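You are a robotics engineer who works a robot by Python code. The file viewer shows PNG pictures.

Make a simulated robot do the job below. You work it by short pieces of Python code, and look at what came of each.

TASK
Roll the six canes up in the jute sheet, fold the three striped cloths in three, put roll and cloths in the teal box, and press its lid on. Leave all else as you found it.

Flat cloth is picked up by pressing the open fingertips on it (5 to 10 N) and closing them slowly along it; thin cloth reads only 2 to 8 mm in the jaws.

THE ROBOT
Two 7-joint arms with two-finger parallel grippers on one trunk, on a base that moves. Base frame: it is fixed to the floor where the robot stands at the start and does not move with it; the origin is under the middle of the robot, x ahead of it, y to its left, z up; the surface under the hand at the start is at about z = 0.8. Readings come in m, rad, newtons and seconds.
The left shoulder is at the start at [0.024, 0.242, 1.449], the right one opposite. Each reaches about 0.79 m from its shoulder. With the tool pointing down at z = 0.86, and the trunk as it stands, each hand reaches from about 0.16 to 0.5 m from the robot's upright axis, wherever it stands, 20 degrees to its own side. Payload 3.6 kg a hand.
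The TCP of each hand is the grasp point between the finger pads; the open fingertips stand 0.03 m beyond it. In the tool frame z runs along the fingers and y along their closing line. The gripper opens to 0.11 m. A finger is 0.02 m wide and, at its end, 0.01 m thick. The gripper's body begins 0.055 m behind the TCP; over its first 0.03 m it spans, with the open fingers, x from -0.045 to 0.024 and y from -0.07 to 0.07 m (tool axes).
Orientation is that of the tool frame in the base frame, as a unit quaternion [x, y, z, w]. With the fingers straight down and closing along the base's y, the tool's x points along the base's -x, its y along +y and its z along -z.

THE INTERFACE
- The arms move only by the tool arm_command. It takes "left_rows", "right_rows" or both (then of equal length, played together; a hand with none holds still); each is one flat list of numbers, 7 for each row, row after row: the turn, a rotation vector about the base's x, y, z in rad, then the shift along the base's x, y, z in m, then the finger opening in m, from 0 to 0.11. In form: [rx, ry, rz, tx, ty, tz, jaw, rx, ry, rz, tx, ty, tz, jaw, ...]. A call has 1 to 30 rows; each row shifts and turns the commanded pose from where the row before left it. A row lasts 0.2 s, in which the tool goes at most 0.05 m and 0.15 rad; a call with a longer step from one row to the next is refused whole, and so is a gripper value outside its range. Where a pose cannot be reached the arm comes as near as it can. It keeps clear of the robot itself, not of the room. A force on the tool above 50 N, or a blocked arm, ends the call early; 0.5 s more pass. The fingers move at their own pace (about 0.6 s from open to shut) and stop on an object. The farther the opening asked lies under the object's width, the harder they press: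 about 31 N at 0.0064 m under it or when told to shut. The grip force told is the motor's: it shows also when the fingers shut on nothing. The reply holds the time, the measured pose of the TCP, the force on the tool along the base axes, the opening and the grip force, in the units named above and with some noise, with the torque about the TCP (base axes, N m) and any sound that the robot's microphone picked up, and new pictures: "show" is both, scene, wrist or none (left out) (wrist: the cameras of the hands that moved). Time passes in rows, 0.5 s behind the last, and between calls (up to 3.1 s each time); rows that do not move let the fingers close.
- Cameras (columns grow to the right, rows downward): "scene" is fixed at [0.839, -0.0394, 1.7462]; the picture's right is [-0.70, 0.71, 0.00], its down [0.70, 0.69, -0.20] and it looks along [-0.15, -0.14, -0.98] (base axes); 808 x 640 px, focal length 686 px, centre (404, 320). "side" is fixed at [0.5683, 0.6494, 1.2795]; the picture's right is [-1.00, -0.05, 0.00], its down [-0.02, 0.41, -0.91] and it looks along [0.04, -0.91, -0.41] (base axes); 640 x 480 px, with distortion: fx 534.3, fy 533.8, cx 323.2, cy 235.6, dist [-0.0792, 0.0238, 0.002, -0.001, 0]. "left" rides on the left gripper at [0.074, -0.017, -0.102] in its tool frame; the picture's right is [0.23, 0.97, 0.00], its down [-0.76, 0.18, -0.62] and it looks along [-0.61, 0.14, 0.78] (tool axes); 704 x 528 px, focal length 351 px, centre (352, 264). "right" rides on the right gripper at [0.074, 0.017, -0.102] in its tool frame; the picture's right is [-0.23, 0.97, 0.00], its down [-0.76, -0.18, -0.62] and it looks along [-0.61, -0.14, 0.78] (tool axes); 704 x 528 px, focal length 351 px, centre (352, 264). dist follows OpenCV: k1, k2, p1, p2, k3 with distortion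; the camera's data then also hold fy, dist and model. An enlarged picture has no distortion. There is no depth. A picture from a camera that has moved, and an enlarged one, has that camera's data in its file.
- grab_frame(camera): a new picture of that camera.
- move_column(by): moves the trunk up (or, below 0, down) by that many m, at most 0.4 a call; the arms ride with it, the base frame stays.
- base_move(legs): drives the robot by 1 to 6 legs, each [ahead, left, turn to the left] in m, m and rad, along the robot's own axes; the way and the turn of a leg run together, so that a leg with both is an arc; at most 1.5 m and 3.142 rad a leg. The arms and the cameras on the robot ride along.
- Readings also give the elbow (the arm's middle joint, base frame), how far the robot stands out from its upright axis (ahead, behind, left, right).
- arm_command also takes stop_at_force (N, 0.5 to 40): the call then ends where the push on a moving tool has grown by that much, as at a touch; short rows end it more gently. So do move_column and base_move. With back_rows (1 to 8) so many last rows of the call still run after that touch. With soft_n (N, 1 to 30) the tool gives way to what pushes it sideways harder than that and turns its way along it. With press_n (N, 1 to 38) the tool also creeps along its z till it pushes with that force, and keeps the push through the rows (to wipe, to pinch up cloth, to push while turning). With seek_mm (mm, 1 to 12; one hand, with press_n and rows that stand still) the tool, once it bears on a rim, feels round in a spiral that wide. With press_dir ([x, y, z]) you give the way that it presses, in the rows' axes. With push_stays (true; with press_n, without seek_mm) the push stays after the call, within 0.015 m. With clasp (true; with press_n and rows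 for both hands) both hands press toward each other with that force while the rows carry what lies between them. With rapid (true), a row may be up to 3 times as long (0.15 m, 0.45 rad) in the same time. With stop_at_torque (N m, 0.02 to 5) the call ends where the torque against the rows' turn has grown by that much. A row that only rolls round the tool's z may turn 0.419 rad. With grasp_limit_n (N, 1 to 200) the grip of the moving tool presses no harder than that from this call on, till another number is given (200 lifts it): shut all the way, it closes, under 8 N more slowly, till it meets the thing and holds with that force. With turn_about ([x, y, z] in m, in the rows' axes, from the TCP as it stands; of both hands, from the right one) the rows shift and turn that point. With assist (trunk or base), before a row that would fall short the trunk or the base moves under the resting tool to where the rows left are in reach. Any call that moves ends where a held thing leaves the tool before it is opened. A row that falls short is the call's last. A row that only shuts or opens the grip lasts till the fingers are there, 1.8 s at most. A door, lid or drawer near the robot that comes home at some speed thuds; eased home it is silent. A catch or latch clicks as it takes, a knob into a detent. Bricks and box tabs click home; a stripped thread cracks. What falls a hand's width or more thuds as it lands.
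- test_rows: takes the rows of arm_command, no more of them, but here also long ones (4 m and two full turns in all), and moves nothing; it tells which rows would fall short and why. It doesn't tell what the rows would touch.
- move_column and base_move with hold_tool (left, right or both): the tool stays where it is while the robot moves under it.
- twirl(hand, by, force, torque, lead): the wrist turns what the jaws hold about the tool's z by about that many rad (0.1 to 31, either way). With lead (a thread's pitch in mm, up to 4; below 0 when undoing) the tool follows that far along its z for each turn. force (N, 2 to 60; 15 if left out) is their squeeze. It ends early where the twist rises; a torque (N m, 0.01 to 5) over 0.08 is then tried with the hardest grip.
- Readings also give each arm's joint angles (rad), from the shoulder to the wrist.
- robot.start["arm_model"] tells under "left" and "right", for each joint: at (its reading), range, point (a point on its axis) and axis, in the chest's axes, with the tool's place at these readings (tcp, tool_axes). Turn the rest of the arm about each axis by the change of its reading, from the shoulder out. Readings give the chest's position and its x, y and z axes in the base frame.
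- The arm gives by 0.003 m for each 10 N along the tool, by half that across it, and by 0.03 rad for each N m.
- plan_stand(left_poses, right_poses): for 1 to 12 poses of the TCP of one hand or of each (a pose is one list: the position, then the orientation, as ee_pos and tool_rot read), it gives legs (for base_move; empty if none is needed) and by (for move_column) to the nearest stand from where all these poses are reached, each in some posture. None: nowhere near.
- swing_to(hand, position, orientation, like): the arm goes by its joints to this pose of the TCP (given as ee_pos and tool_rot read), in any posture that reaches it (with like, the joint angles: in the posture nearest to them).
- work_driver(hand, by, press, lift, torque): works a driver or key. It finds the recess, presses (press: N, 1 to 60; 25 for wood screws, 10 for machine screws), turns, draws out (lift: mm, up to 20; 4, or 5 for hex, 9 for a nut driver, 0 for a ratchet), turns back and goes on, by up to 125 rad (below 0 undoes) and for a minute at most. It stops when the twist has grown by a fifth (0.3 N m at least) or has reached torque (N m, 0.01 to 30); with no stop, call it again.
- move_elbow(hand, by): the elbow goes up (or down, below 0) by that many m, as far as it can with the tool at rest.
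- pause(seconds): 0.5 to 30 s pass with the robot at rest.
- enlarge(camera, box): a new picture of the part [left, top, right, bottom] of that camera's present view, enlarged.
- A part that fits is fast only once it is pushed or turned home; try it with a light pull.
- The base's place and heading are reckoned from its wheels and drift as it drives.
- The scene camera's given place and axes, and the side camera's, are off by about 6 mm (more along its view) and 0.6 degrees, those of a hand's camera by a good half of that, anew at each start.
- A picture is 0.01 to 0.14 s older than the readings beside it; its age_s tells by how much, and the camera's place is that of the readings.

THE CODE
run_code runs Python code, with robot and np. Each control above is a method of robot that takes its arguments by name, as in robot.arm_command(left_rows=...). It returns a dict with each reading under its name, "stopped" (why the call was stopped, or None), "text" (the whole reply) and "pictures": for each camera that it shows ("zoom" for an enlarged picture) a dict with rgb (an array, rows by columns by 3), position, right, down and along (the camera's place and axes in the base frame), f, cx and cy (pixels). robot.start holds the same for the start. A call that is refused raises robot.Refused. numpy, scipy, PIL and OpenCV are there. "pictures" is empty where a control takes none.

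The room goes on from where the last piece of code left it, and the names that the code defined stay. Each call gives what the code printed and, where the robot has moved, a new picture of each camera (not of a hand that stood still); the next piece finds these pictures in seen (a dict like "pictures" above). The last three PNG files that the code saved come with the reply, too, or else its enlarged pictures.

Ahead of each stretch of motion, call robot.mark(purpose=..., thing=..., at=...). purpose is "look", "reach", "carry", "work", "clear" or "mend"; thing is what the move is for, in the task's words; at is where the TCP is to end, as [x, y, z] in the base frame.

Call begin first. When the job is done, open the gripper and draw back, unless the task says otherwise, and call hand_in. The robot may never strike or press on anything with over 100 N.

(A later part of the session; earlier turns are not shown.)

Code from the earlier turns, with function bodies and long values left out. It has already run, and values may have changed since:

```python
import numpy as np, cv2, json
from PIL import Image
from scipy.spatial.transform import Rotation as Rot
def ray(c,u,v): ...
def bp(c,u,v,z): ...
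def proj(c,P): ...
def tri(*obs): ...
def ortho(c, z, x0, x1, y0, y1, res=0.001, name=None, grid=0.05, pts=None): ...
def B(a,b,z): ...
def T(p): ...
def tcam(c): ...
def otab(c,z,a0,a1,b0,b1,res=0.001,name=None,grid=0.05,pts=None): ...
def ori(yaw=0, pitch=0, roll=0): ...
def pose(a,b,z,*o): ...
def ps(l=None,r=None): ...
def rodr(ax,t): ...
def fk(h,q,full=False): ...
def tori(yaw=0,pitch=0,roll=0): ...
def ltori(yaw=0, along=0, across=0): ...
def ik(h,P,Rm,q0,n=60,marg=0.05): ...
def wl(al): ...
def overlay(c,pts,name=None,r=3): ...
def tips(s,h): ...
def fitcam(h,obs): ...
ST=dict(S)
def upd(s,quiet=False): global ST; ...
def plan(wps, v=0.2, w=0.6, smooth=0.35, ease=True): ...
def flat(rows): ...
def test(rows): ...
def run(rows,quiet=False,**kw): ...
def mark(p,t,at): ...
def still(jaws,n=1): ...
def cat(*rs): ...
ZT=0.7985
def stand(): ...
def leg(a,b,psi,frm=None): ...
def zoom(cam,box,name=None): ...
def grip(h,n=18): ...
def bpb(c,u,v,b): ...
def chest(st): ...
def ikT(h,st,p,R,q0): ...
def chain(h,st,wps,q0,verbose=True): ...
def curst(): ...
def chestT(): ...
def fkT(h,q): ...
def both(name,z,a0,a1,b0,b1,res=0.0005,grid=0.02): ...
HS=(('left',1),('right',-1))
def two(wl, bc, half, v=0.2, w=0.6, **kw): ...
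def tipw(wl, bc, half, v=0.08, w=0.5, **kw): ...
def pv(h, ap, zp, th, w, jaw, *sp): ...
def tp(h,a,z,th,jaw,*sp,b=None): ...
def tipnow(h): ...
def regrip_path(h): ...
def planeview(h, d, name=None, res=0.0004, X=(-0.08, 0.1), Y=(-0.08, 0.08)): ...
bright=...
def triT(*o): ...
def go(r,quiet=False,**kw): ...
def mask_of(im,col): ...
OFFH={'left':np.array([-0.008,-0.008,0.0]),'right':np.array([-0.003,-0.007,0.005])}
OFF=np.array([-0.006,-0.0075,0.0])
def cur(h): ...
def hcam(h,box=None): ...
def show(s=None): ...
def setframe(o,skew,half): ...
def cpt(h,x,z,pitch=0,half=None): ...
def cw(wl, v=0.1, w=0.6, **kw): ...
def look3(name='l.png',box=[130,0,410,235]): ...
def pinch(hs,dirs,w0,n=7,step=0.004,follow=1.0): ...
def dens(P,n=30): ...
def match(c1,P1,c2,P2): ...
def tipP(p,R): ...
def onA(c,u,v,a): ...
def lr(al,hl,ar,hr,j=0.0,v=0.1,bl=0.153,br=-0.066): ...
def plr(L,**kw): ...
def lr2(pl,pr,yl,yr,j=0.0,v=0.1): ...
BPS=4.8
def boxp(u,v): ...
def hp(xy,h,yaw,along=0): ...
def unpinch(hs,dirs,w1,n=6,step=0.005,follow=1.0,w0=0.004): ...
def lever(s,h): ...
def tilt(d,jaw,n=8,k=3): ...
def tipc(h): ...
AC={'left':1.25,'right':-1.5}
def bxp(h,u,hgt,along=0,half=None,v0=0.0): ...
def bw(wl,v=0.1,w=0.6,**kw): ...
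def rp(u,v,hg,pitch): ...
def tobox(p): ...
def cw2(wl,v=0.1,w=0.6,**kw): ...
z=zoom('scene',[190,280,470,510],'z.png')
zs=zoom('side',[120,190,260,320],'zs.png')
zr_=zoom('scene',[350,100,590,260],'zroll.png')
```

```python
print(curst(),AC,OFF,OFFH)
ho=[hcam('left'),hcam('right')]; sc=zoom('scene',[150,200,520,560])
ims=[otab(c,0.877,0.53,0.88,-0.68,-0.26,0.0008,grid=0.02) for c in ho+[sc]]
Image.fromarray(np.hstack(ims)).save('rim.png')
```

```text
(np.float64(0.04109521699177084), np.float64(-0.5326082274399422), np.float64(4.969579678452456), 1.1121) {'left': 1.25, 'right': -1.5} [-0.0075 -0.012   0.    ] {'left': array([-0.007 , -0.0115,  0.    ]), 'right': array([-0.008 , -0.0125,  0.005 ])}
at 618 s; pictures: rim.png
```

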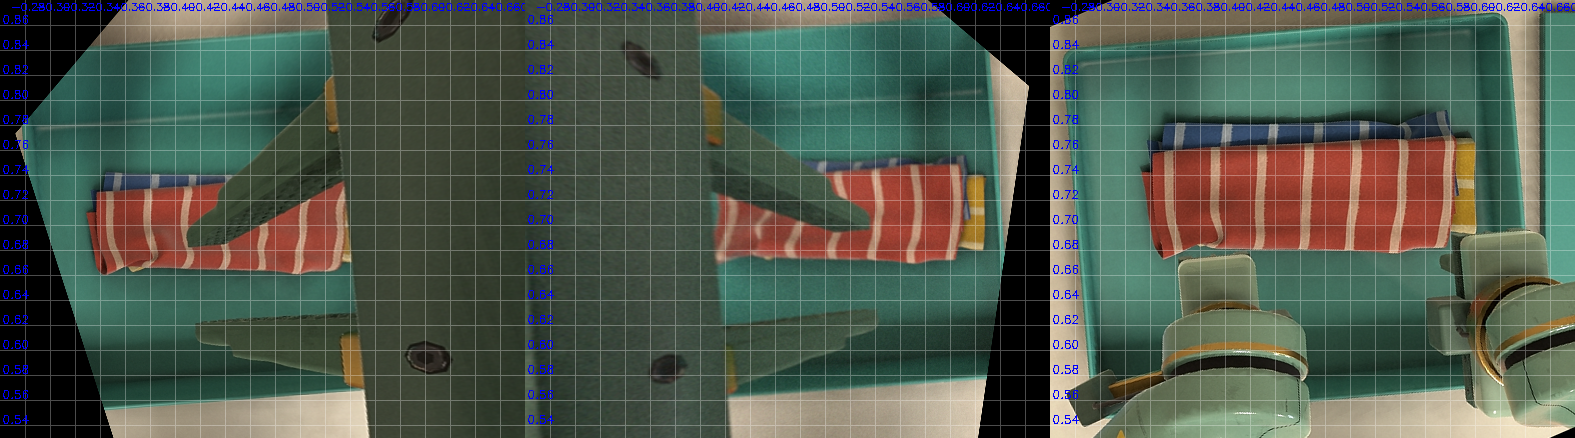

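```python
RSK=2.2
RC=np.array([0.3785,-0.411])
def rollp(h,x,hgt,o=RC,sk=RSK,half=0.0675):
    sg=dict(HS)[h]; d=np.array([np.cos(np.radians(sk)),np.sin(np.radians(sk))]); n=np.array([-d[1],d[0]])
    xy=o+x*d+sg*half*n
    R=Rot.from_euler('z',sk,degrees=True)*Rot.from_euler('x',AC[h],degrees=True)*tori(-90*sg,0)
    return tipP((xy[0],xy[1],hgt),R)
SL=boxp(-0.083,0.012)
for st in [(0.041,-0.5326,5,1.112),(0.0,-0.50,5,1.112),(-0.02,-0.48,5,1.112),(-0.035,-0.47,5,1.112)]:
    print(st)
    for h in ('left','right'):
        wp=[('above',)+rollp(h,0,0.08),('grasp',)+rollp(h,0,0.0035),('up',)+rollp(h,0.03,0.13),('over',)+rollp(h,0,0.13,SL,BPS),('in',)+rollp(h,0,0.007,SL,BPS)]
        chain(h,st,wp,ST[h+'_joint angles'])
print({k:[j['range'] for j in v['joints']] if isinstance(v,dict) and 'joints' in v else v for k,v in robot.start['arm_model'].items()})
```

```text
(0.041, -0.5326, 5, 1.112)
above 0.0 [ 1.66  0.79 -1.48  2.43  2.2  -2.04  0.7 ] [ 0.34 -0.06  1.08]
grasp 0.0 [ 1.41  0.79 -1.52  2.38  1.89 -2.    0.62] [ 0.32 -0.06  1.02]
up 0.0 [ 1.8   0.77 -1.43  2.31  2.39 -2.09  0.64] [ 0.34 -0.07  1.12]
over 0.0001 [ 1.73  0.3  -1.35  1.29  2.24 -2.22  0.19] [ 0.42 -0.19  1.1 ]
in 0.0 [ 1.47  0.29 -1.32  1.26  1.89 -2.01  0.02] [ 0.41 -0.2   1.02]
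above 0.0 [ 1.86  0.12 -1.66  2.03  2.17 -1.8   0.95] [ 0.47 -0.75  1.13]
grasp 0.0 [ 1.67  0.11 -1.76  1.99  1.93 -1.76  0.93] [ 0.47 -0.74  1.07]
up 0.0 [ 1.96  0.15 -1.59  1.94  2.33 -1.87  0.86] [ 0.47 -0.75  1.16]
over 0.0001 [ 1.82  0.16 -1.48  1.17  2.26 -2.09  0.15] [ 0.47 -0.76  1.12]
in 0.0 [ 1.58  0.15 -1.5   1.13  1.95 -1.87  0.02] [ 0.47 -0.75  1.05]
(0.0, -0.5, 5, 1.112)
above 0.0 [ 1.67  0.65 -1.48  2.24  2.2  -2.05  0.66] [ 0.33 -0.06  1.08]
grasp 0.0 [ 1.44  0.64 -1.51  2.2   1.92 -2.    0.58] [ 0.31 -0.07  1.02]
up 0.0 [ 1.8   0.62 -1.44  2.12  2.37 -2.11  0.6 ] [ 0.33 -0.07  1.11]
over 0.0 [ 1.74  0.09 -1.31  0.94  2.15 -2.21  0.03] [ 0.39 -0.22  1.1 ]
in 0.0 [ 1.52  0.08 -1.32  0.9   1.84 -1.95 -0.16] [ 0.38 -0.23  1.03]
above 0.0 [ 1.83  0.26 -1.64  2.03  2.17 -1.85  0.83] [ 0.43 -0.76  1.12]
grasp 0.0 [ 1.64  0.25 -1.72  1.98  1.93 -1.8   0.79] [ 0.43 -0.76  1.06]
up 0.0 [ 1.93  0.27 -1.59  1.92  2.33 -1.91  0.74] [ 0.43 -0.76  1.15]
over 0.0001 [ 1.8   0.16 -1.45  0.99  2.22 -2.11 -0.02] [ 0.43 -0.73  1.12]
in 0.0 [ 1.58  0.14 -1.46  0.95  1.93 -1.86 -0.17] [ 0.43 -0.72  1.05]
(-0.02, -0.48, 5, 1.112)
above 0.0 [ 1.67  0.56 -1.48  2.14  2.19 -2.05  0.64] [ 0.32 -0.06  1.08]
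grasp 0.0 [ 1.46  0.56 -1.51  2.1   1.93 -2.    0.57] [ 0.31 -0.07  1.02]
up 0.0 [ 1.79  0.54 -1.44  2.02  2.35 -2.11  0.59] [ 0.33 -0.07  1.11]
over 0.0001 [ 1.76 -0.06 -1.28  0.67  2.07 -2.17 -0.11] [ 0.37 -0.25  1.11]
in 0.0 [ 1.57 -0.08 -1.33  0.6   1.82 -1.87 -0.31] [ 0.36 -0.26  1.05]
above 0.0 [ 1.81  0.33 -1.63  2.02  2.17 -1.87  0.76] [ 0.41 -0.76  1.11]
grasp 0.0 [ 1.63  0.33 -1.69  1.98  1.93 -1.81  0.71] [ 0.41 -0.76  1.06]
up 0.0 [ 1.92  0.34 -1.58  1.91  2.33 -1.94  0.68] [ 0.41 -0.76  1.15]
over 0.0 [ 1.8   0.15 -1.43  0.89  2.19 -2.12 -0.11] [ 0.41 -0.7   1.12]
in 0.0 [ 1.59  0.14 -1.45  0.84  1.92 -1.85 -0.28] [ 0.41 -0.7   1.05]
(-0.035, -0.47, 5, 1.112)
above 0.0 [ 1.67  0.52 -1.48  2.07  2.19 -2.06  0.62] [ 0.31 -0.07  1.08]
grasp 0.0 [ 1.46  0.52 -1.5   2.03  1.94 -2.    0.54] [ 0.3  -0.07  1.02]
up 0.0 [ 1.79  0.49 -1.44  1.94  2.35 -2.12  0.56] [ 0.32 -0.07  1.11]
over 0.0009 [ 1.81 -0.24 -1.26  0.3   1.98 -2.09 -0.34] [ 0.35 -0.29  1.12]
in 0.0046 [ 1.61 -0.23 -1.37  0.3   1.82 -1.78 -0.49] [ 0.34 -0.29  1.06]
above 0.0 [ 1.8   0.37 -1.62  2.    2.17 -1.88  0.71] [ 0.39 -0.76  1.11]
grasp 0.0 [ 1.62  0.37 -1.67  1.96  1.94 -1.82  0.66] [ 0.39 -0.76  1.05]
up 0.0 [ 1.91  0.37 -1.58  1.88  2.33 -1.95  0.63] [ 0.39 -0.76  1.14]
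over 0.0 [ 1.8   0.12 -1.41  0.77  2.17 -2.11 -0.2 ] [ 0.4  -0.69  1.12]
in 0.0 [ 1.6   0.1  -1.44  0.72  1.92 -1.83 -0.38] [ 0.39 -0.68  1.05]
{'left': {'at': [0.77388, 0.4852, -1.29643, 1.8949, 1.53868, -2.02336, 1.95075], 'range': [[-1.15192, 2.96706], [-0.40143, 2.56563], [-2.56563, 2.56563], [0.03491, 2.51327], [-2.86234, 2.86234], [-2.86234, 2.86234], [-3.00197, 3.00197]], 'point': [[0.0195, 0.1737, 0.0003], [0.0195, 0.2417, 0.0003], [0.0774, 0.2854, -0.0589], [0.2273, 0.3624, -0.2009], [0.2753, 0.2793, -0.2125], [0.331, 0.0922, -0.1975], [0.3313, 0.0923, -0.2525]], 'axis': [[0.0, -1.0, 0.0], [0.7149, 0.0, 0.6992], [-0.6185, -0.4664, 0.6324], [-0.5998, -0.2397, -0.7634], [-0.2842, 0.9557, -0.0768], [-0.8062, 0.3234, 0.4955], [-0.0071, -0.0031, 1.0]], 'slides': [False, False, False, False, False, False, False], 'tcp': [0.3323, 0.0928, -0.3875], 'tool_axes': [[-1.0, 0.0047, -0.0071], [0.0047, 1.0, 0.0031], [0.0071, 0.0031, -1.0]]}, 'right': {'at': [0.18466, -0.10821, 0.25918, 1.55491, 2.29458, 2.07921, 2.17765], 'range': [[-1.15192, 2.96706], [-0.40143, 2.56563], [-2.56563, 2.56563], [0.03491, 2.51327], [-2.86234, 2.86234], [-2.86234, 2.86234], [-3.00197, 3.00197]], 'point': [[0.0195, -0.1737, 0.0003], [0.0195, -0.2417, 0.0003], [0.0366, -0.2316, -0.0912], [0.1044, -0.2155, -0.3002], [0.1976, -0.2355, -0.3164], [0.3852, -0.2851, -0.2899], [0.3864, -0.2848, -0.3449]], 'axis': [[0.0, -1.0, 0.0], [-0.9829, 0.0, -0.1839], [0.1828, 0.1079, -0.9772], [-0.2327, -0.961, -0.1497], [0.958, -0.2531, 0.1351], [0.7214, 0.4971, -0.4821], [0.0223, 0.0043, -0.9997]], 'slides': [False, False, False, False, False, False, False], 'tcp': [0.3894, -0.2843, -0.4798], 'tool_axes': [[-0.9998, -0.0017, -0.0223], [-0.0017, 1.0, 0.0043], [0.0223, 0.0043, -0.9997]]}}
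at 618 s; pictures: none, as the robot has not moved
```

```python
def rw(wl,v=0.15,w=0.6,o=RC,sk=RSK,half=0.0675):
    return plan({h:[rollp(h,x[0],x[1],o,sk,half)+(x[2],)+tuple(x[3:]) for x in wl] for h,_ in HS},v,w)
r=rw([(0.10,0.14,0.07,0.2),(0.0,0.075,0.095,0.15),(0.0,0.0035,0.095,0.08)])
print(len(r['left']),test(r))
print(ST['text'])
```

```text
16 every row is in reach
time: 617.7
left_ee_pos: [0.7369, -0.1433, 0.9784]
left_tool_rot: [0.531, 0.847, -0.003, -0.001]
left_wrist_force: [-0.1, -0.1, 0.8]
left_torque: [0.02, 0.01, -0.03]
left_width: 0.0383
left_finger_force: 0.1
left_joint angles: [1.785, 0.237, -1.33, 1.129, 2.262, -2.234, 0.103]
left_elbow: [0.4681, -0.0539, 1.1122]
right_ee_pos: [0.8134, -0.3051, 0.9834]
right_tool_rot: [0.848, -0.53, 0.001, -0.001]
right_wrist_force: [-0.9, 0.3, -0.2]
right_torque: [-0.05, -0.12, 0.02]
right_width: 0.0408
right_finger_force: 0.0
right_joint angles: [1.862, 0.265, -1.457, 1.159, 2.307, -2.124, 0.063]
right_elbow: [0.7231, -0.578, 1.1319]
left joints allow a turn about the tool's z of: [3.491, -3.491]
right joints allow a turn about the tool's z of: [3.491, -3.491]
trunk travel left (down, up): [-0.225, 0.538]
robot x, y, heading: [0.2274, -0.496, 0.455]
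stands out: [0.67, 0.32, 0.36, 0.37]
chest position: [0.2996, -0.4566, 1.1121]
chest axes: [[0.8747, 0.4301, -0.2233], [-0.4412, 0.8974, 0.0], [0.2004, 0.0985, 0.9747]]
stops so far: 1
at 618 s; pictures: scene, side
```

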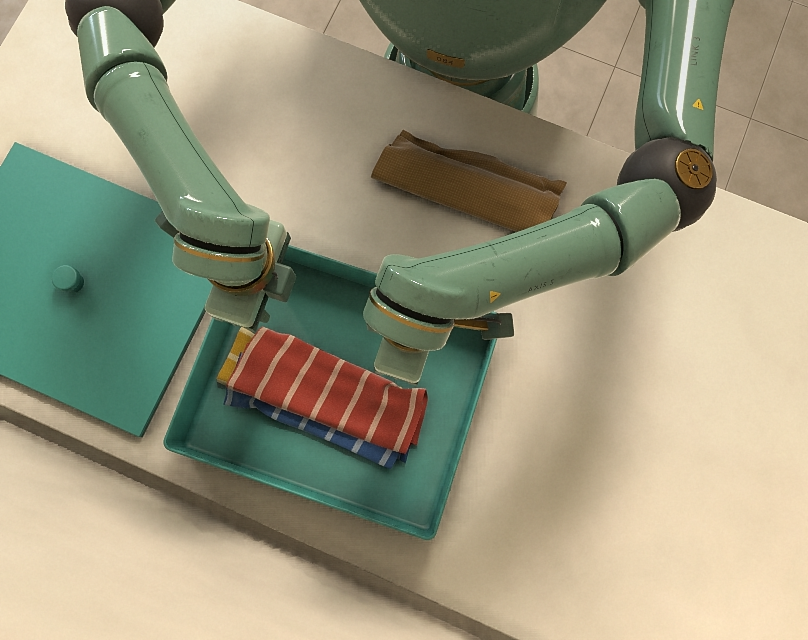

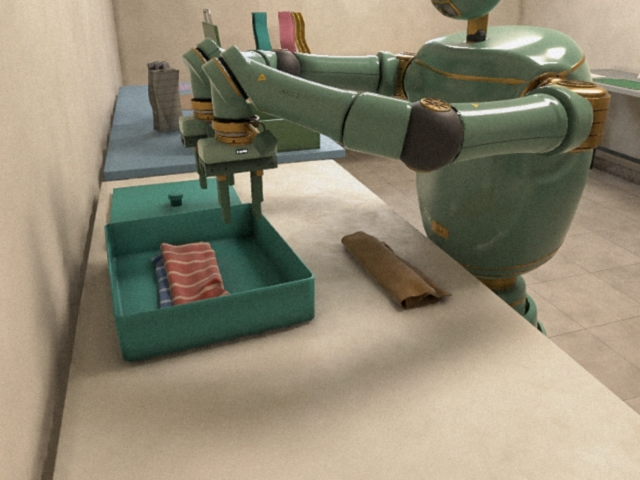

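```python
cs=robot.grab_frame(camera='side')['pictures']['side']
def onB(c,u,v,b):
    o,d=ray(tcam(c),u,v); return (o+d*(b-o[1])/d[1]).round(4)
for uv in [(418,60),(415,140),(416,180),(420,210),(432,240)]:
    print(uv,[onB(cs,*uv,b) for b in (-0.48,-0.53)])
print(T(ST['chest position'])-OFF)
```

```text
(418, 60) [array([ 0.2928, -0.48  ,  1.1779]), array([ 0.266 , -0.53  ,  1.1721])]
(415, 140) [array([ 0.2884, -0.48  ,  1.0316]), array([ 0.2614, -0.53  ,  1.0175])]
(416, 180) [array([ 0.2803, -0.48  ,  0.9514]), array([ 0.2529, -0.53  ,  0.9328])]
(420, 210) [array([ 0.2664, -0.48  ,  0.8868]), array([ 0.2381, -0.53  ,  0.8645])]
(432, 240) [array([ 0.2325, -0.48  ,  0.8156]), array([ 0.2024, -0.53  ,  0.7893])]
[ 0.12263834 -0.52184163  1.1121    ]
at 618 s; pictures: none, as the robot has not moved
```

```python
mark('reach','roll',rollp('left',0,0.0035)[0])
s=go(rw([(0.11,0.14,0.07,0.2),(0.01,0.085,0.092,0.15),(0.0,0.055,0.092,0.1)]))
ho=[hcam('left'),hcam('right')]
ims=[otab(c,ZT+0.018,0.28,0.46,-0.58,-0.25,0.0005,grid=0.02) for c in ho]
Image.fromarray(np.hstack(ims)).save('oroll2.png')
zs2=zoom('side',[320,190,480,325],'zs2.png')
```

```text
t 620.7 stopped: None
  left tip [ 0.3758 -0.3435  0.8539] z [ 0.    0.02 -1.  ] yaw -87.5 w 0.0913 g 0.0 F [-0.3 -0.3  0.3] q [ 1.61  0.78 -1.52  2.42  2.09 -2.01  0.69] el [ 0.33 -0.07  1.06]
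  right tip [ 0.381  -0.4777  0.8533] z [ 0.   -0.03 -1.  ] yaw 92.2 w 0.0918 g 0.0 F [-0.6  0.7 -0.1] q [ 1.85  0.12 -1.72  2.05  2.11 -1.74  0.94] el [ 0.47 -0.75  1.12]
   stops so far: 1
at 621 s; pictures: scene, right, left, side, oroll2.png, zs2.png
```

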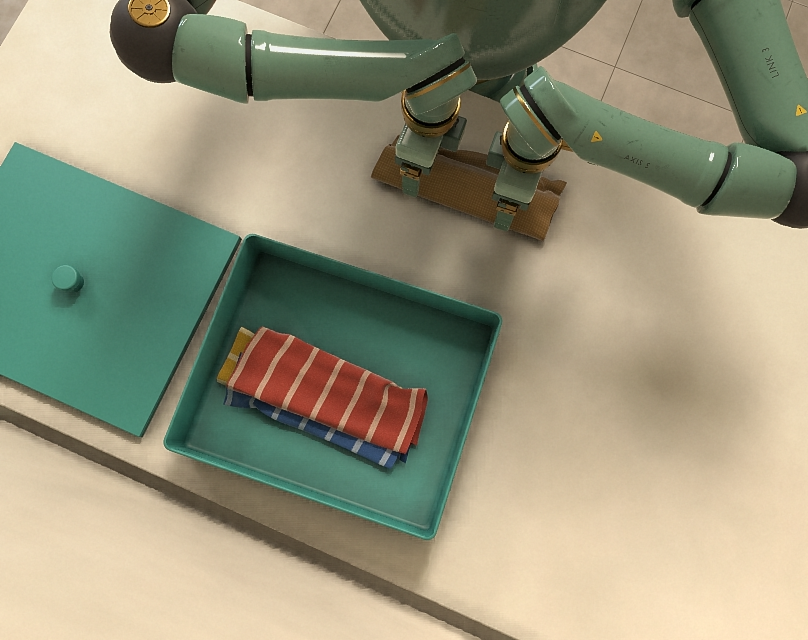

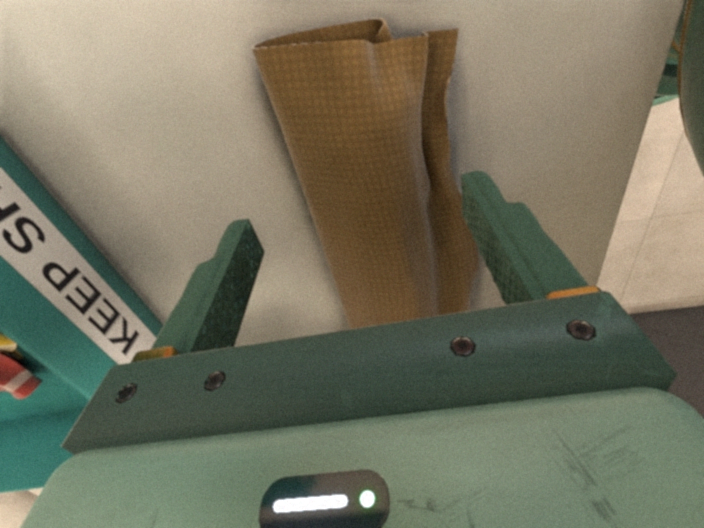

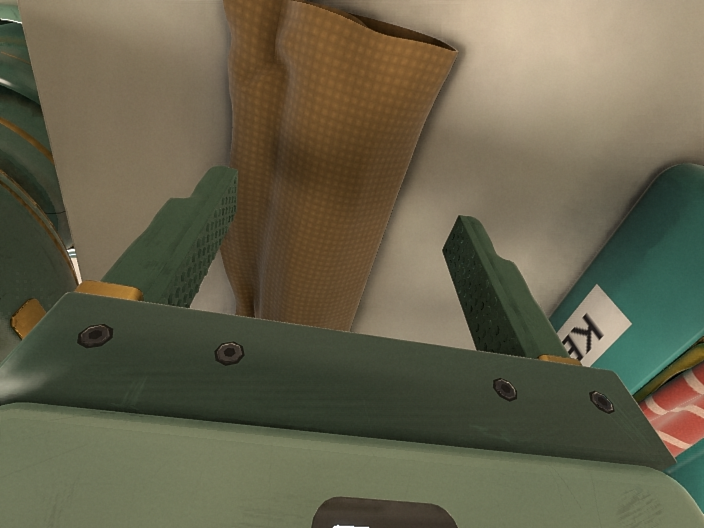

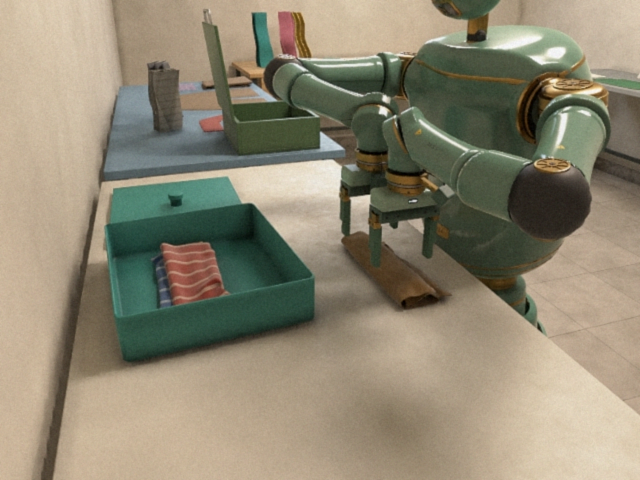

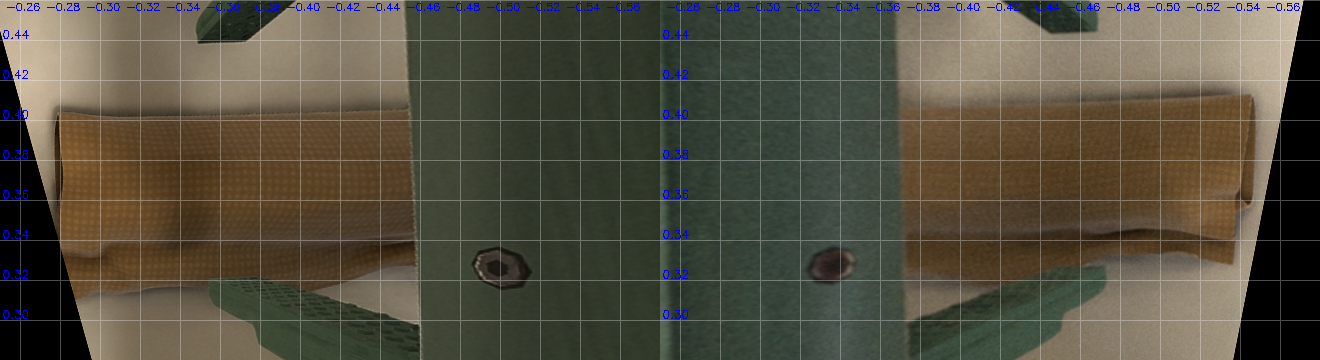

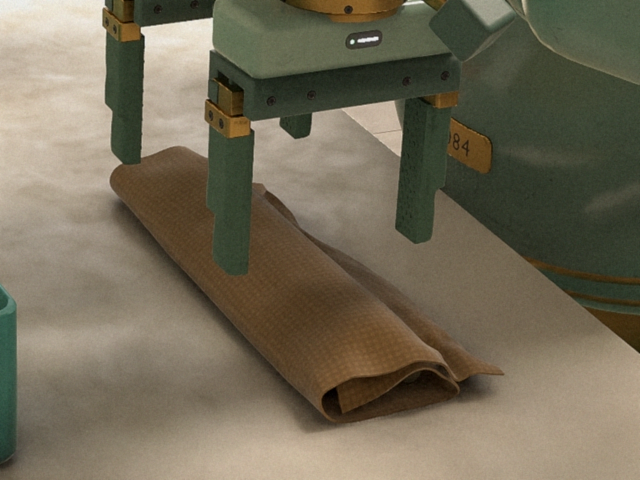

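```python
RC=np.array([0.3735,-0.411])
def rw(wl,v=0.15,w=0.6,o=None,sk=None,half=0.0675):
    o=RC if o is None else o; sk=RSK if sk is None else sk
    return plan({h:[rollp(h,x[0],x[1],o,sk,half)+(x[2],)+tuple(x[3:]) for x in wl] for h,_ in HS},v,w)
s=go(rw([(0.0,0.03,0.09,0.08),(0.0,0.012,0.088,0.05)]),quiet=True)
s=go(rw([(0.0,0.004,0.086,0.025)]),stop_at_force=5)
zs2=zoom('side',[330,220,470,325],'zs2.png')
```

```text
t 623.5 stopped: None
  left tip [ 0.3715 -0.3436  0.8028] z [-0.    0.02 -1.  ] yaw -87.6 w 0.0852 g 0.0 F [-0.   0.2  0.5] q [ 1.43  0.78 -1.54  2.39  1.89 -1.99  0.65] el [ 0.32 -0.07  1.02]
  right tip [ 0.3756 -0.478   0.802 ] z [ 0.   -0.03 -1.  ] yaw 92.4 w 0.0858 g 0.1 F [-0.8  0.4  0.3] q [ 1.72  0.11 -1.78  2.03  1.94 -1.72  0.94] el [ 0.47 -0.75  1.08]
   stops so far: 1
at 624 s; pictures: scene, right, left, side, zs2.png
```

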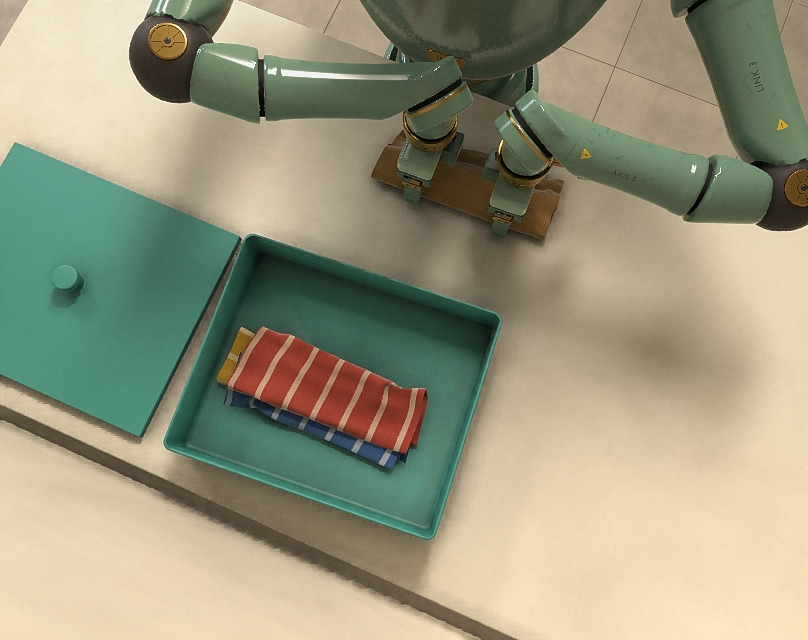

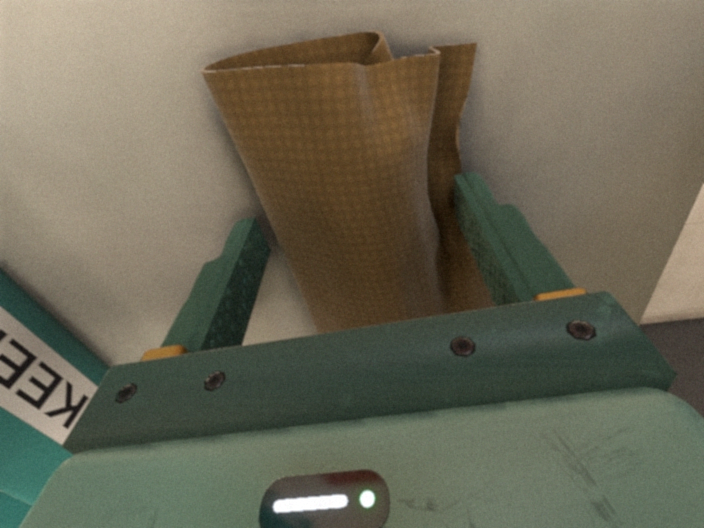

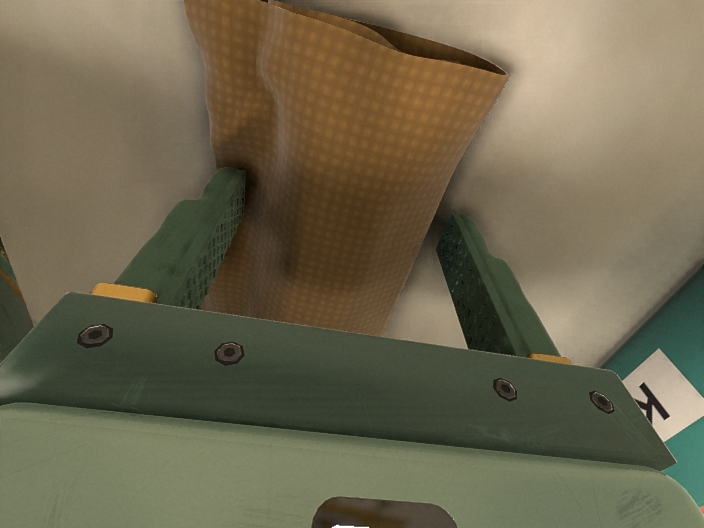

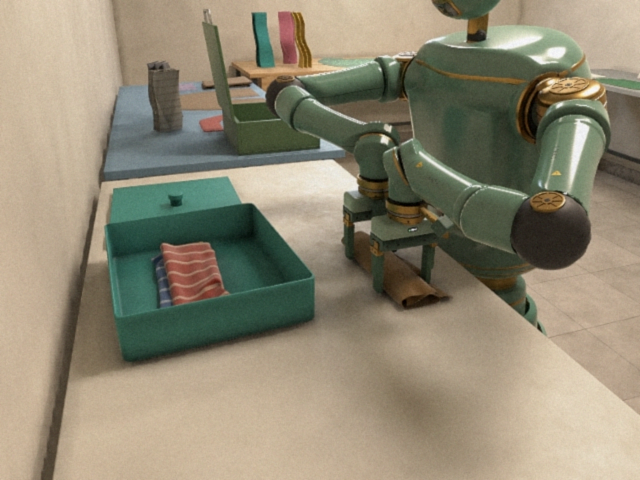

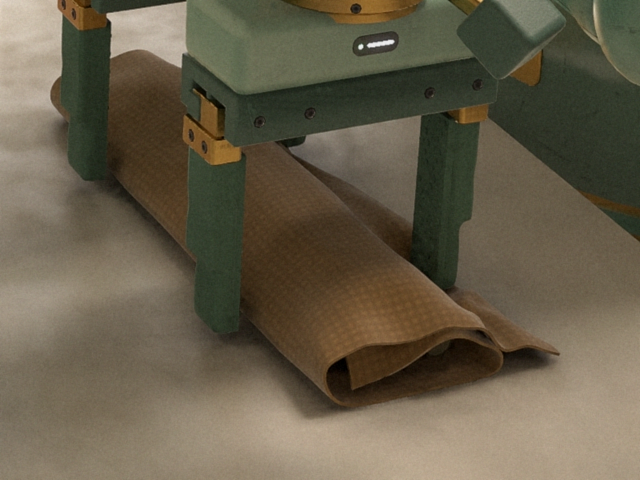

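```python
rows={h:np.array([[0,0,0,0,0,0,j] for j in (0.080,0.074,0.068,0.062,0.056,0.050,0.046,0.046)]) for h,_ in HS}
s=run(rows,grasp_limit_n=14)
zs2=zoom('side',[330,220,470,325],'zs2.png')
```

```text
t 627.1 stopped: None
  left tip [ 0.3711 -0.3436  0.8032] z [-0.01  0.02 -1.  ] yaw -87.8 w 0.0482 g 9.4 F [-0.7  0.3  1.6] q [ 1.43  0.78 -1.54  2.39  1.9  -1.99  0.64] el [ 0.32 -0.07  1.02]
  right tip [ 0.3767 -0.4787  0.8023] z [ 0.   -0.03 -1.  ] yaw 92.2 w 0.0482 g 9.4 F [-0.3  0.6  1.4] q [ 1.72  0.11 -1.78  2.03  1.94 -1.72  0.94] el [ 0.47 -0.75  1.08]
   stops so far: 1
at 627 s; pictures: scene, right, left, side, zs2.png
```

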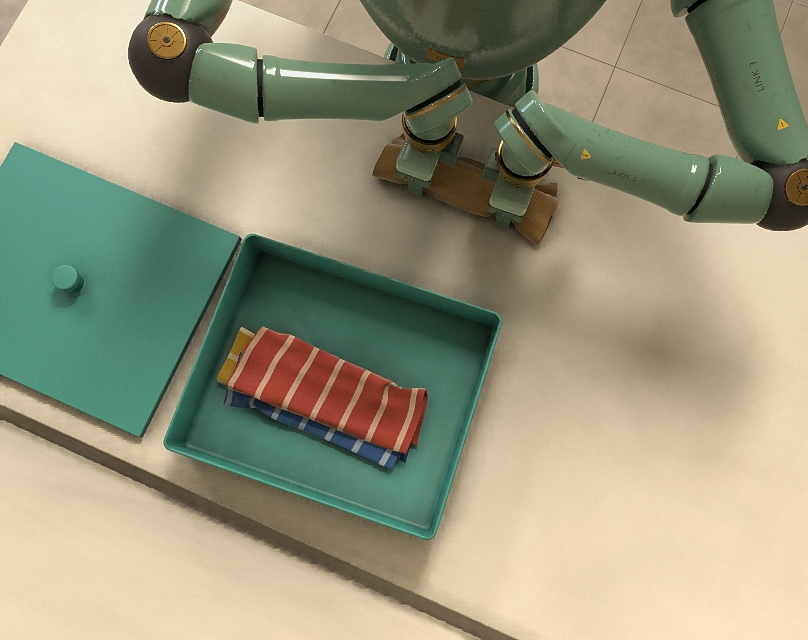

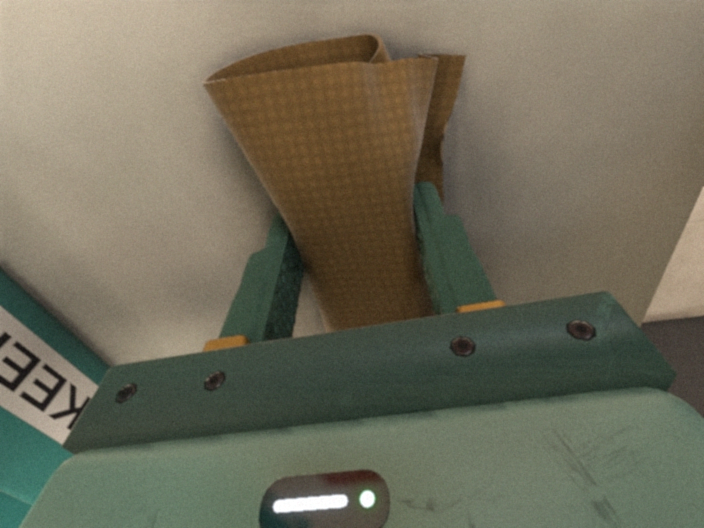

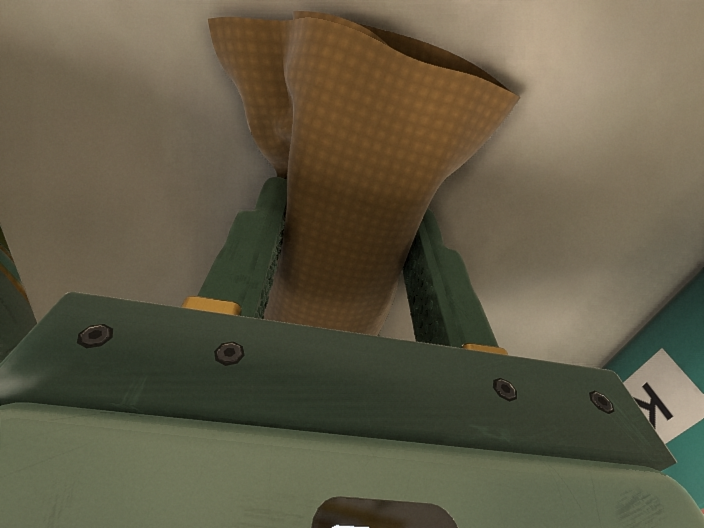

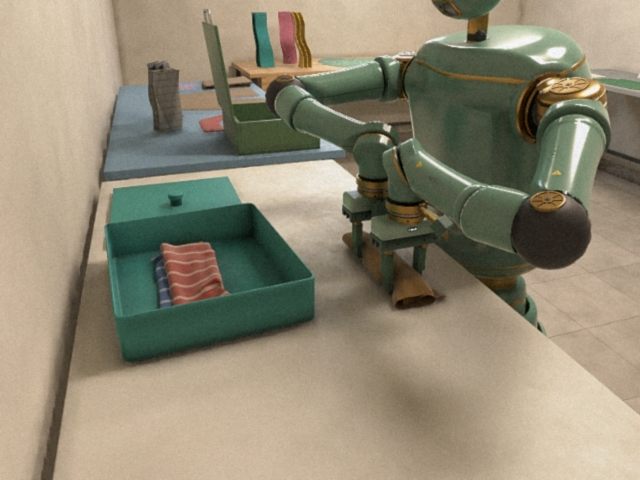

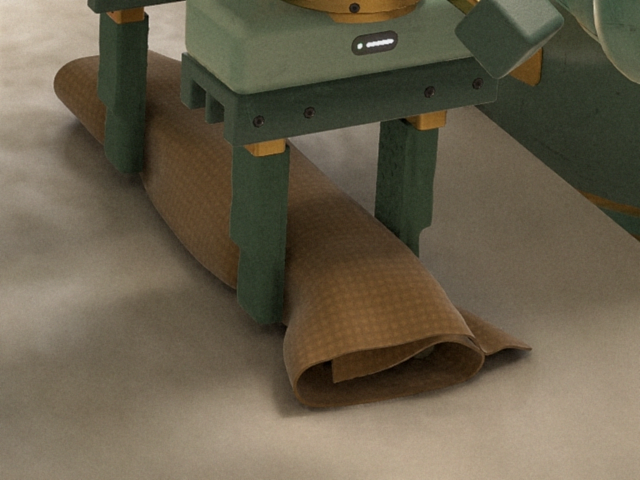

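```python
mark('carry','roll',rollp('left',0,0.008,SL,BPS)[0])
s=run({h:np.array([[0,0,0,0,0,0,0.03]]) for h,_ in HS},grasp_limit_n=14)
s=go(rw([(0.0,0.02,0.03,0.04),(0.012,0.055,0.03,0.07)]))
zs2=zoom('side',[320,190,480,325],'zs2.png')
```

```text
t 628.2 stopped: None
  left tip [ 0.3711 -0.3435  0.8033] z [-0.01  0.02 -1.  ] yaw -87.8 w 0.0482 g 12.4 F [-2.   0.2  1.9] q [ 1.44  0.78 -1.54  2.39  1.9  -1.99  0.64] el [ 0.32 -0.07  1.02]
  right tip [ 0.3764 -0.4785  0.8024] z [ 0.   -0.03 -1.  ] yaw 92.2 w 0.048 g 14.6 F [1.4 0.9 1.5] q [ 1.72  0.11 -1.78  2.03  1.94 -1.72  0.94] el [ 0.47 -0.75  1.08]
   stops so far: 1
t 629.8 stopped: stopped in row 6 (left hand): the held thing left the tool; the commanded pose is now the measured one
  left tip [ 0.3812 -0.3433  0.8477] z [-0.    0.02 -1.  ] yaw -87.7 w 0.0323 g 0.1 F [-0.  -0.3  0.5] q [ 1.58  0.77 -1.51  2.4   2.07 -2.02  0.67] el [ 0.33 -0.07  1.06]
  right tip [ 0.3857 -0.4781  0.8478] z [ 0.   -0.03 -1.  ] yaw 92.2 w 0.0315 g 0.1 F [-0.8  0.5 -0.3] q [ 1.83  0.13 -1.72  2.04  2.09 -1.74  0.92] el [ 0.47 -0.75  1.12]
   stops so far: 1 | stopped in row 6 (left hand): the held thing left the tool; the commanded pose is now the measured one
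at 630 s; pictures: scene, right, left, side, zs2.png
```

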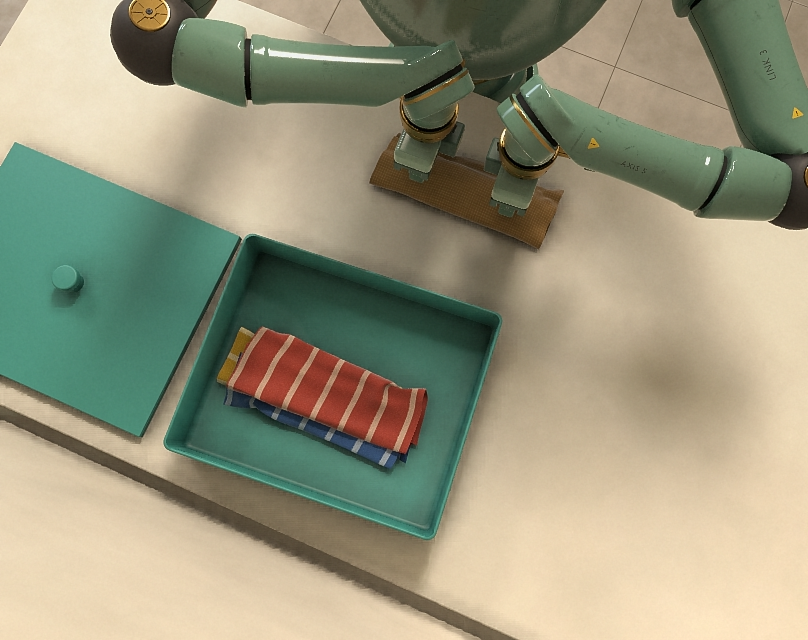

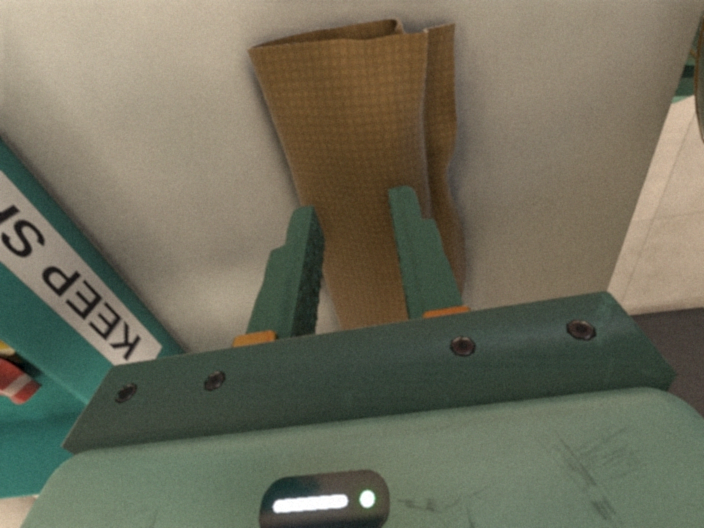

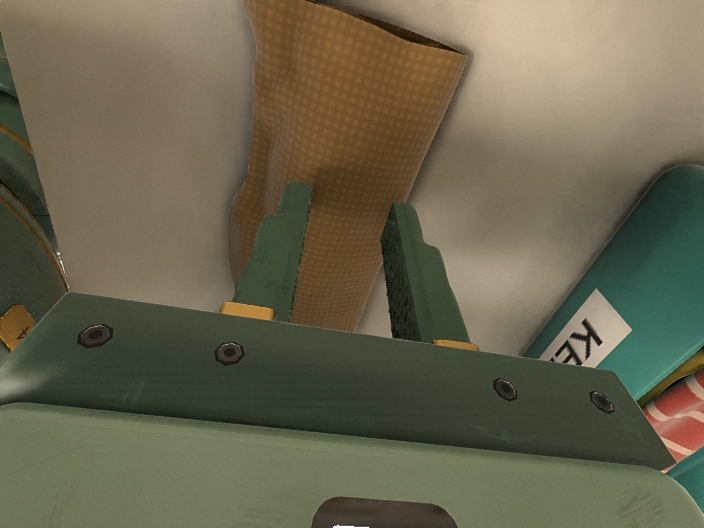

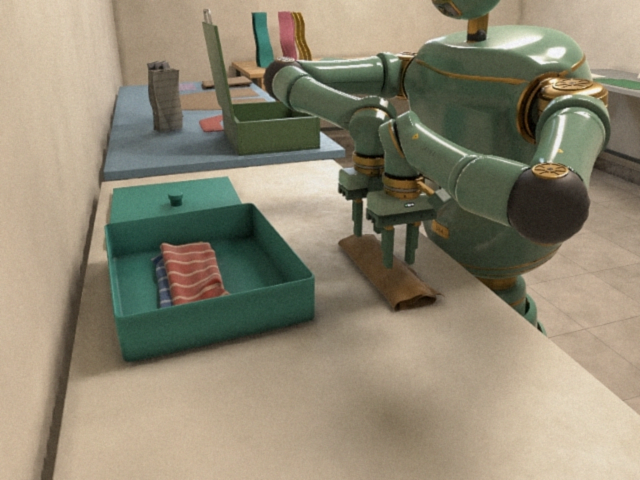

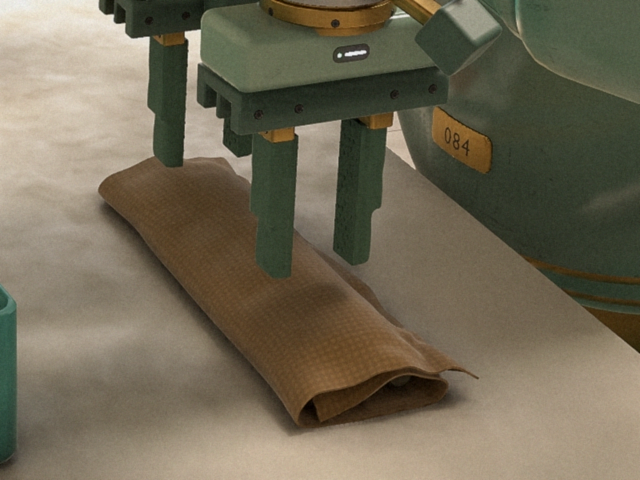

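```python
ho=[hcam('left'),hcam('right')]
ims=[otab(c,ZT+0.018,0.28,0.46,-0.58,-0.25,0.0005,grid=0.02) for c in ho]
Image.fromarray(np.hstack(ims)).save('oroll2.png')
zs2=zoom('side',[380,270,460,330]); bright(zs2,'zs2.png',0.6)
zr=zoom('right',[230,0,480,140]); bright(zr,'zr.png',0.7)
```

```text
at 630 s; pictures: oroll2.png, zs2.png, zr.png
```

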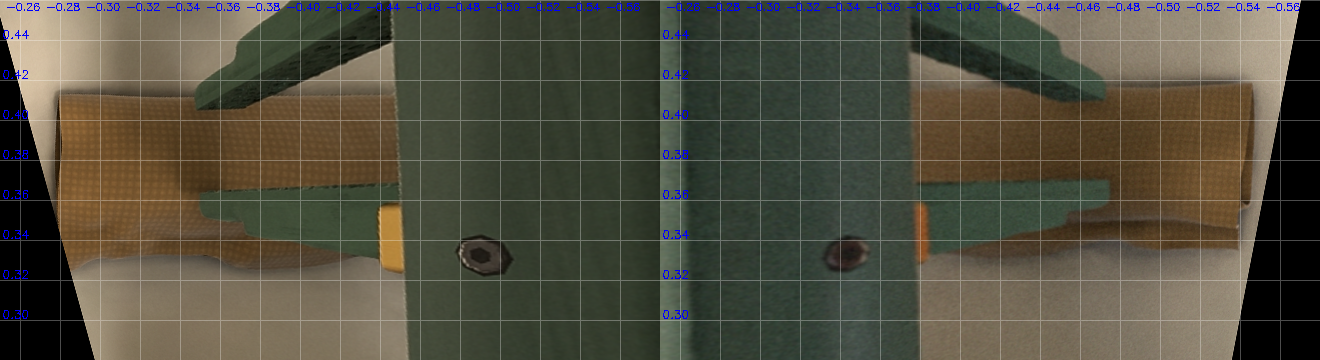

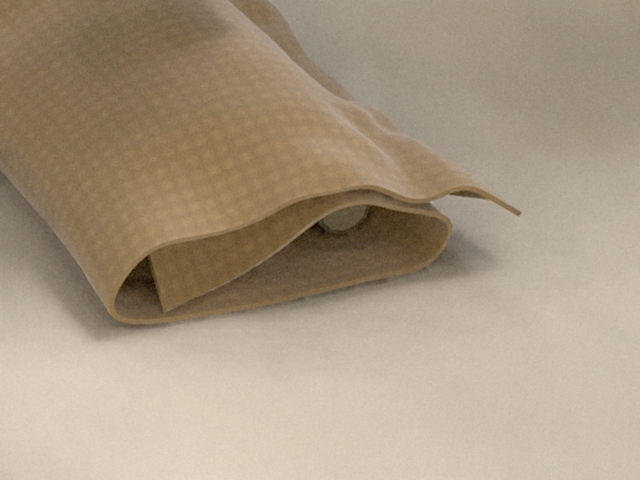

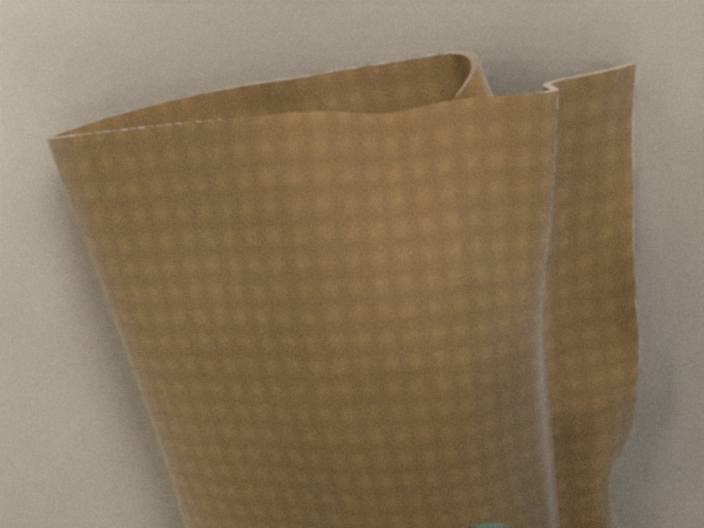

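```python
RC=np.array([0.380,-0.411]); RSK=1.8
mark('mend','roll',rollp('left',0,0.001)[0])
s=go(rw([(0.0,0.05,0.09,0.08),(0.0,0.025,0.09,0.08),(0.0,0.009,0.088,0.05)]),quiet=True)
s=go(rw([(0.0,-0.003,0.088,0.012)]),stop_at_force=3)
zs2=zoom('side',[330,220,470,325],'zs2.png')
```

```text
t 633.9 stopped: stopped in row 7 (left hand): the force on the tool changed by as much as was asked; the commanded pose now lies on the row's line, as far along as the tool got
  left tip [ 0.3774 -0.3438  0.7981] z [-0.    0.02 -1.  ] yaw -88.3 w 0.0874 g 0.2 F [-0.2 -0.2  2.6] q [ 1.43  0.77 -1.55  2.36  1.87 -1.97  0.6 ] el [ 0.32 -0.08  1.02]
  right tip [ 0.3825 -0.4782  0.7966] z [-0.   -0.03 -1.  ] yaw 91.7 w 0.0875 g 0.3 F [-0.8  0.4  1.7] q [ 1.72  0.12 -1.8   2.    1.93 -1.7   0.91] el [ 0.47 -0.75  1.08]
   stops so far: 1 | stopped in row 7 (left hand): the force on the tool changed by as much as was asked; the commanded pose now lies on the row's line, as far along as the tool got
at 634 s; pictures: scene, right, left, side, zs2.png
```

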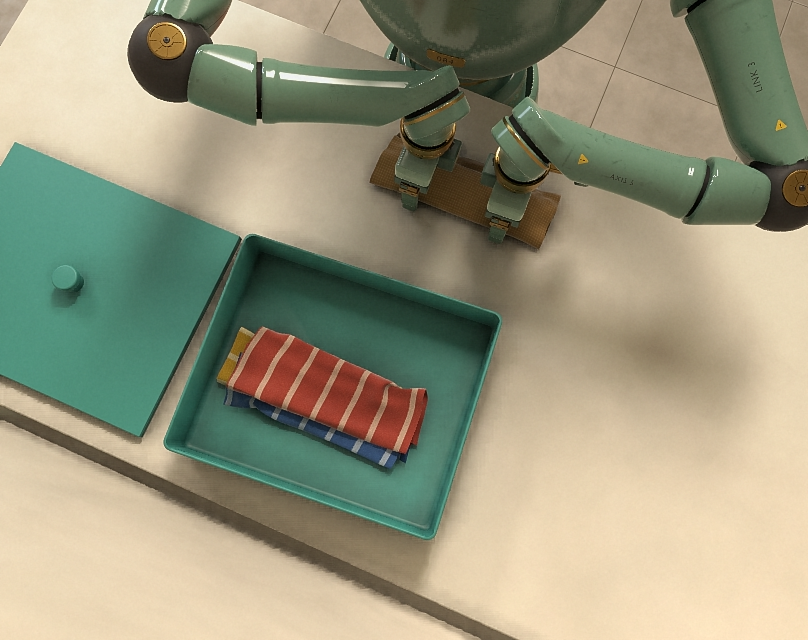

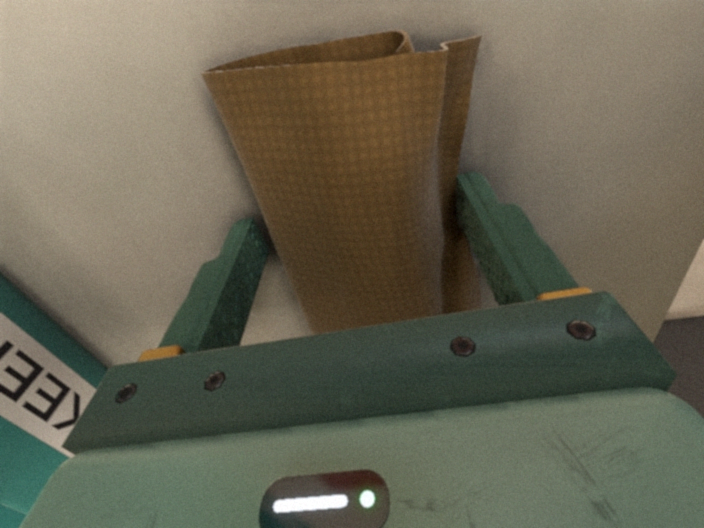

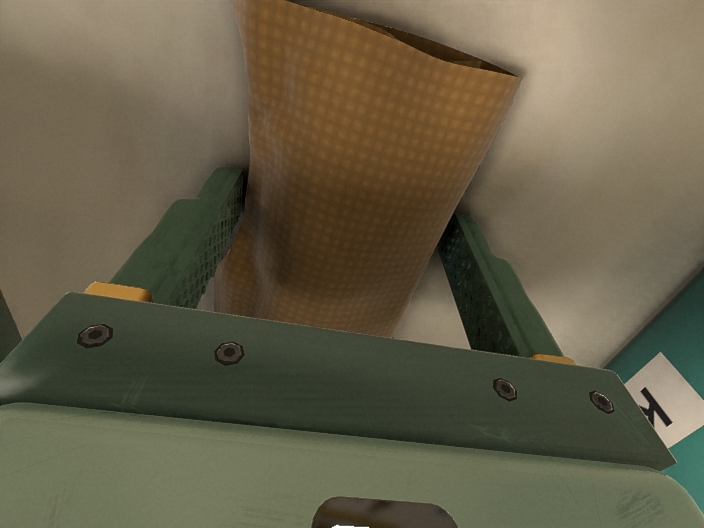

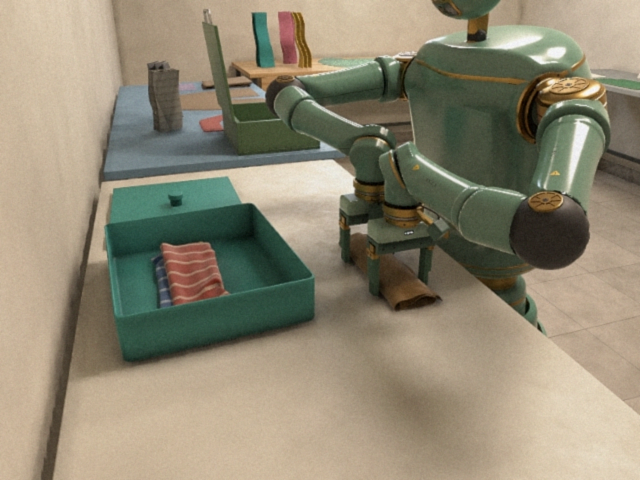

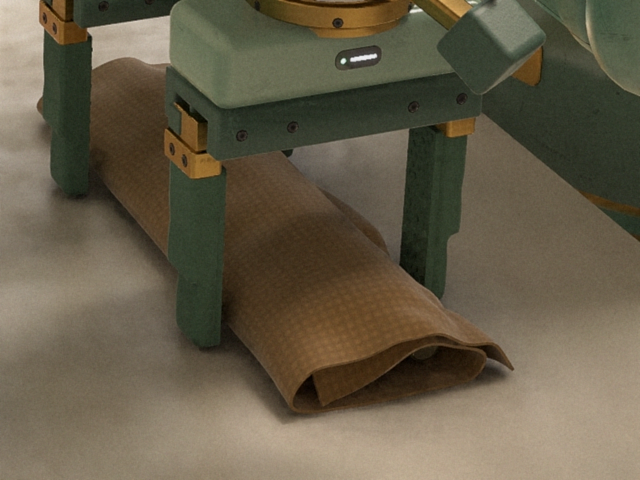

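```python
rows={h:np.array([[0,0,0,0,0,0.0005 if i==0 else 0,j] for i,j in enumerate((0.080,0.072,0.064,0.056,0.048,0.040,0.0))]) for h,_ in HS}
s=run(rows,grasp_limit_n=20)
zs2=zoom('side',[330,220,470,325],'zs2.png')
```

```text
t 637.3 stopped: None
  left tip [ 0.3772 -0.3435  0.7985] z [-0.    0.02 -1.  ] yaw -88.3 w 0.0592 g 17.9 F [-3.3 -1.   3. ] q [ 1.43  0.78 -1.55  2.37  1.86 -1.96  0.59] el [ 0.32 -0.07  1.02]
  right tip [ 0.3829 -0.4784  0.7971] z [ 0.   -0.02 -1.  ] yaw 91.9 w 0.0593 g 17.2 F [0.7 1.3 3. ] q [ 1.72  0.12 -1.8   2.01  1.93 -1.69  0.91] el [ 0.47 -0.75  1.08]
   stops so far: 1
at 637 s; pictures: scene, right, left, side, zs2.png
```

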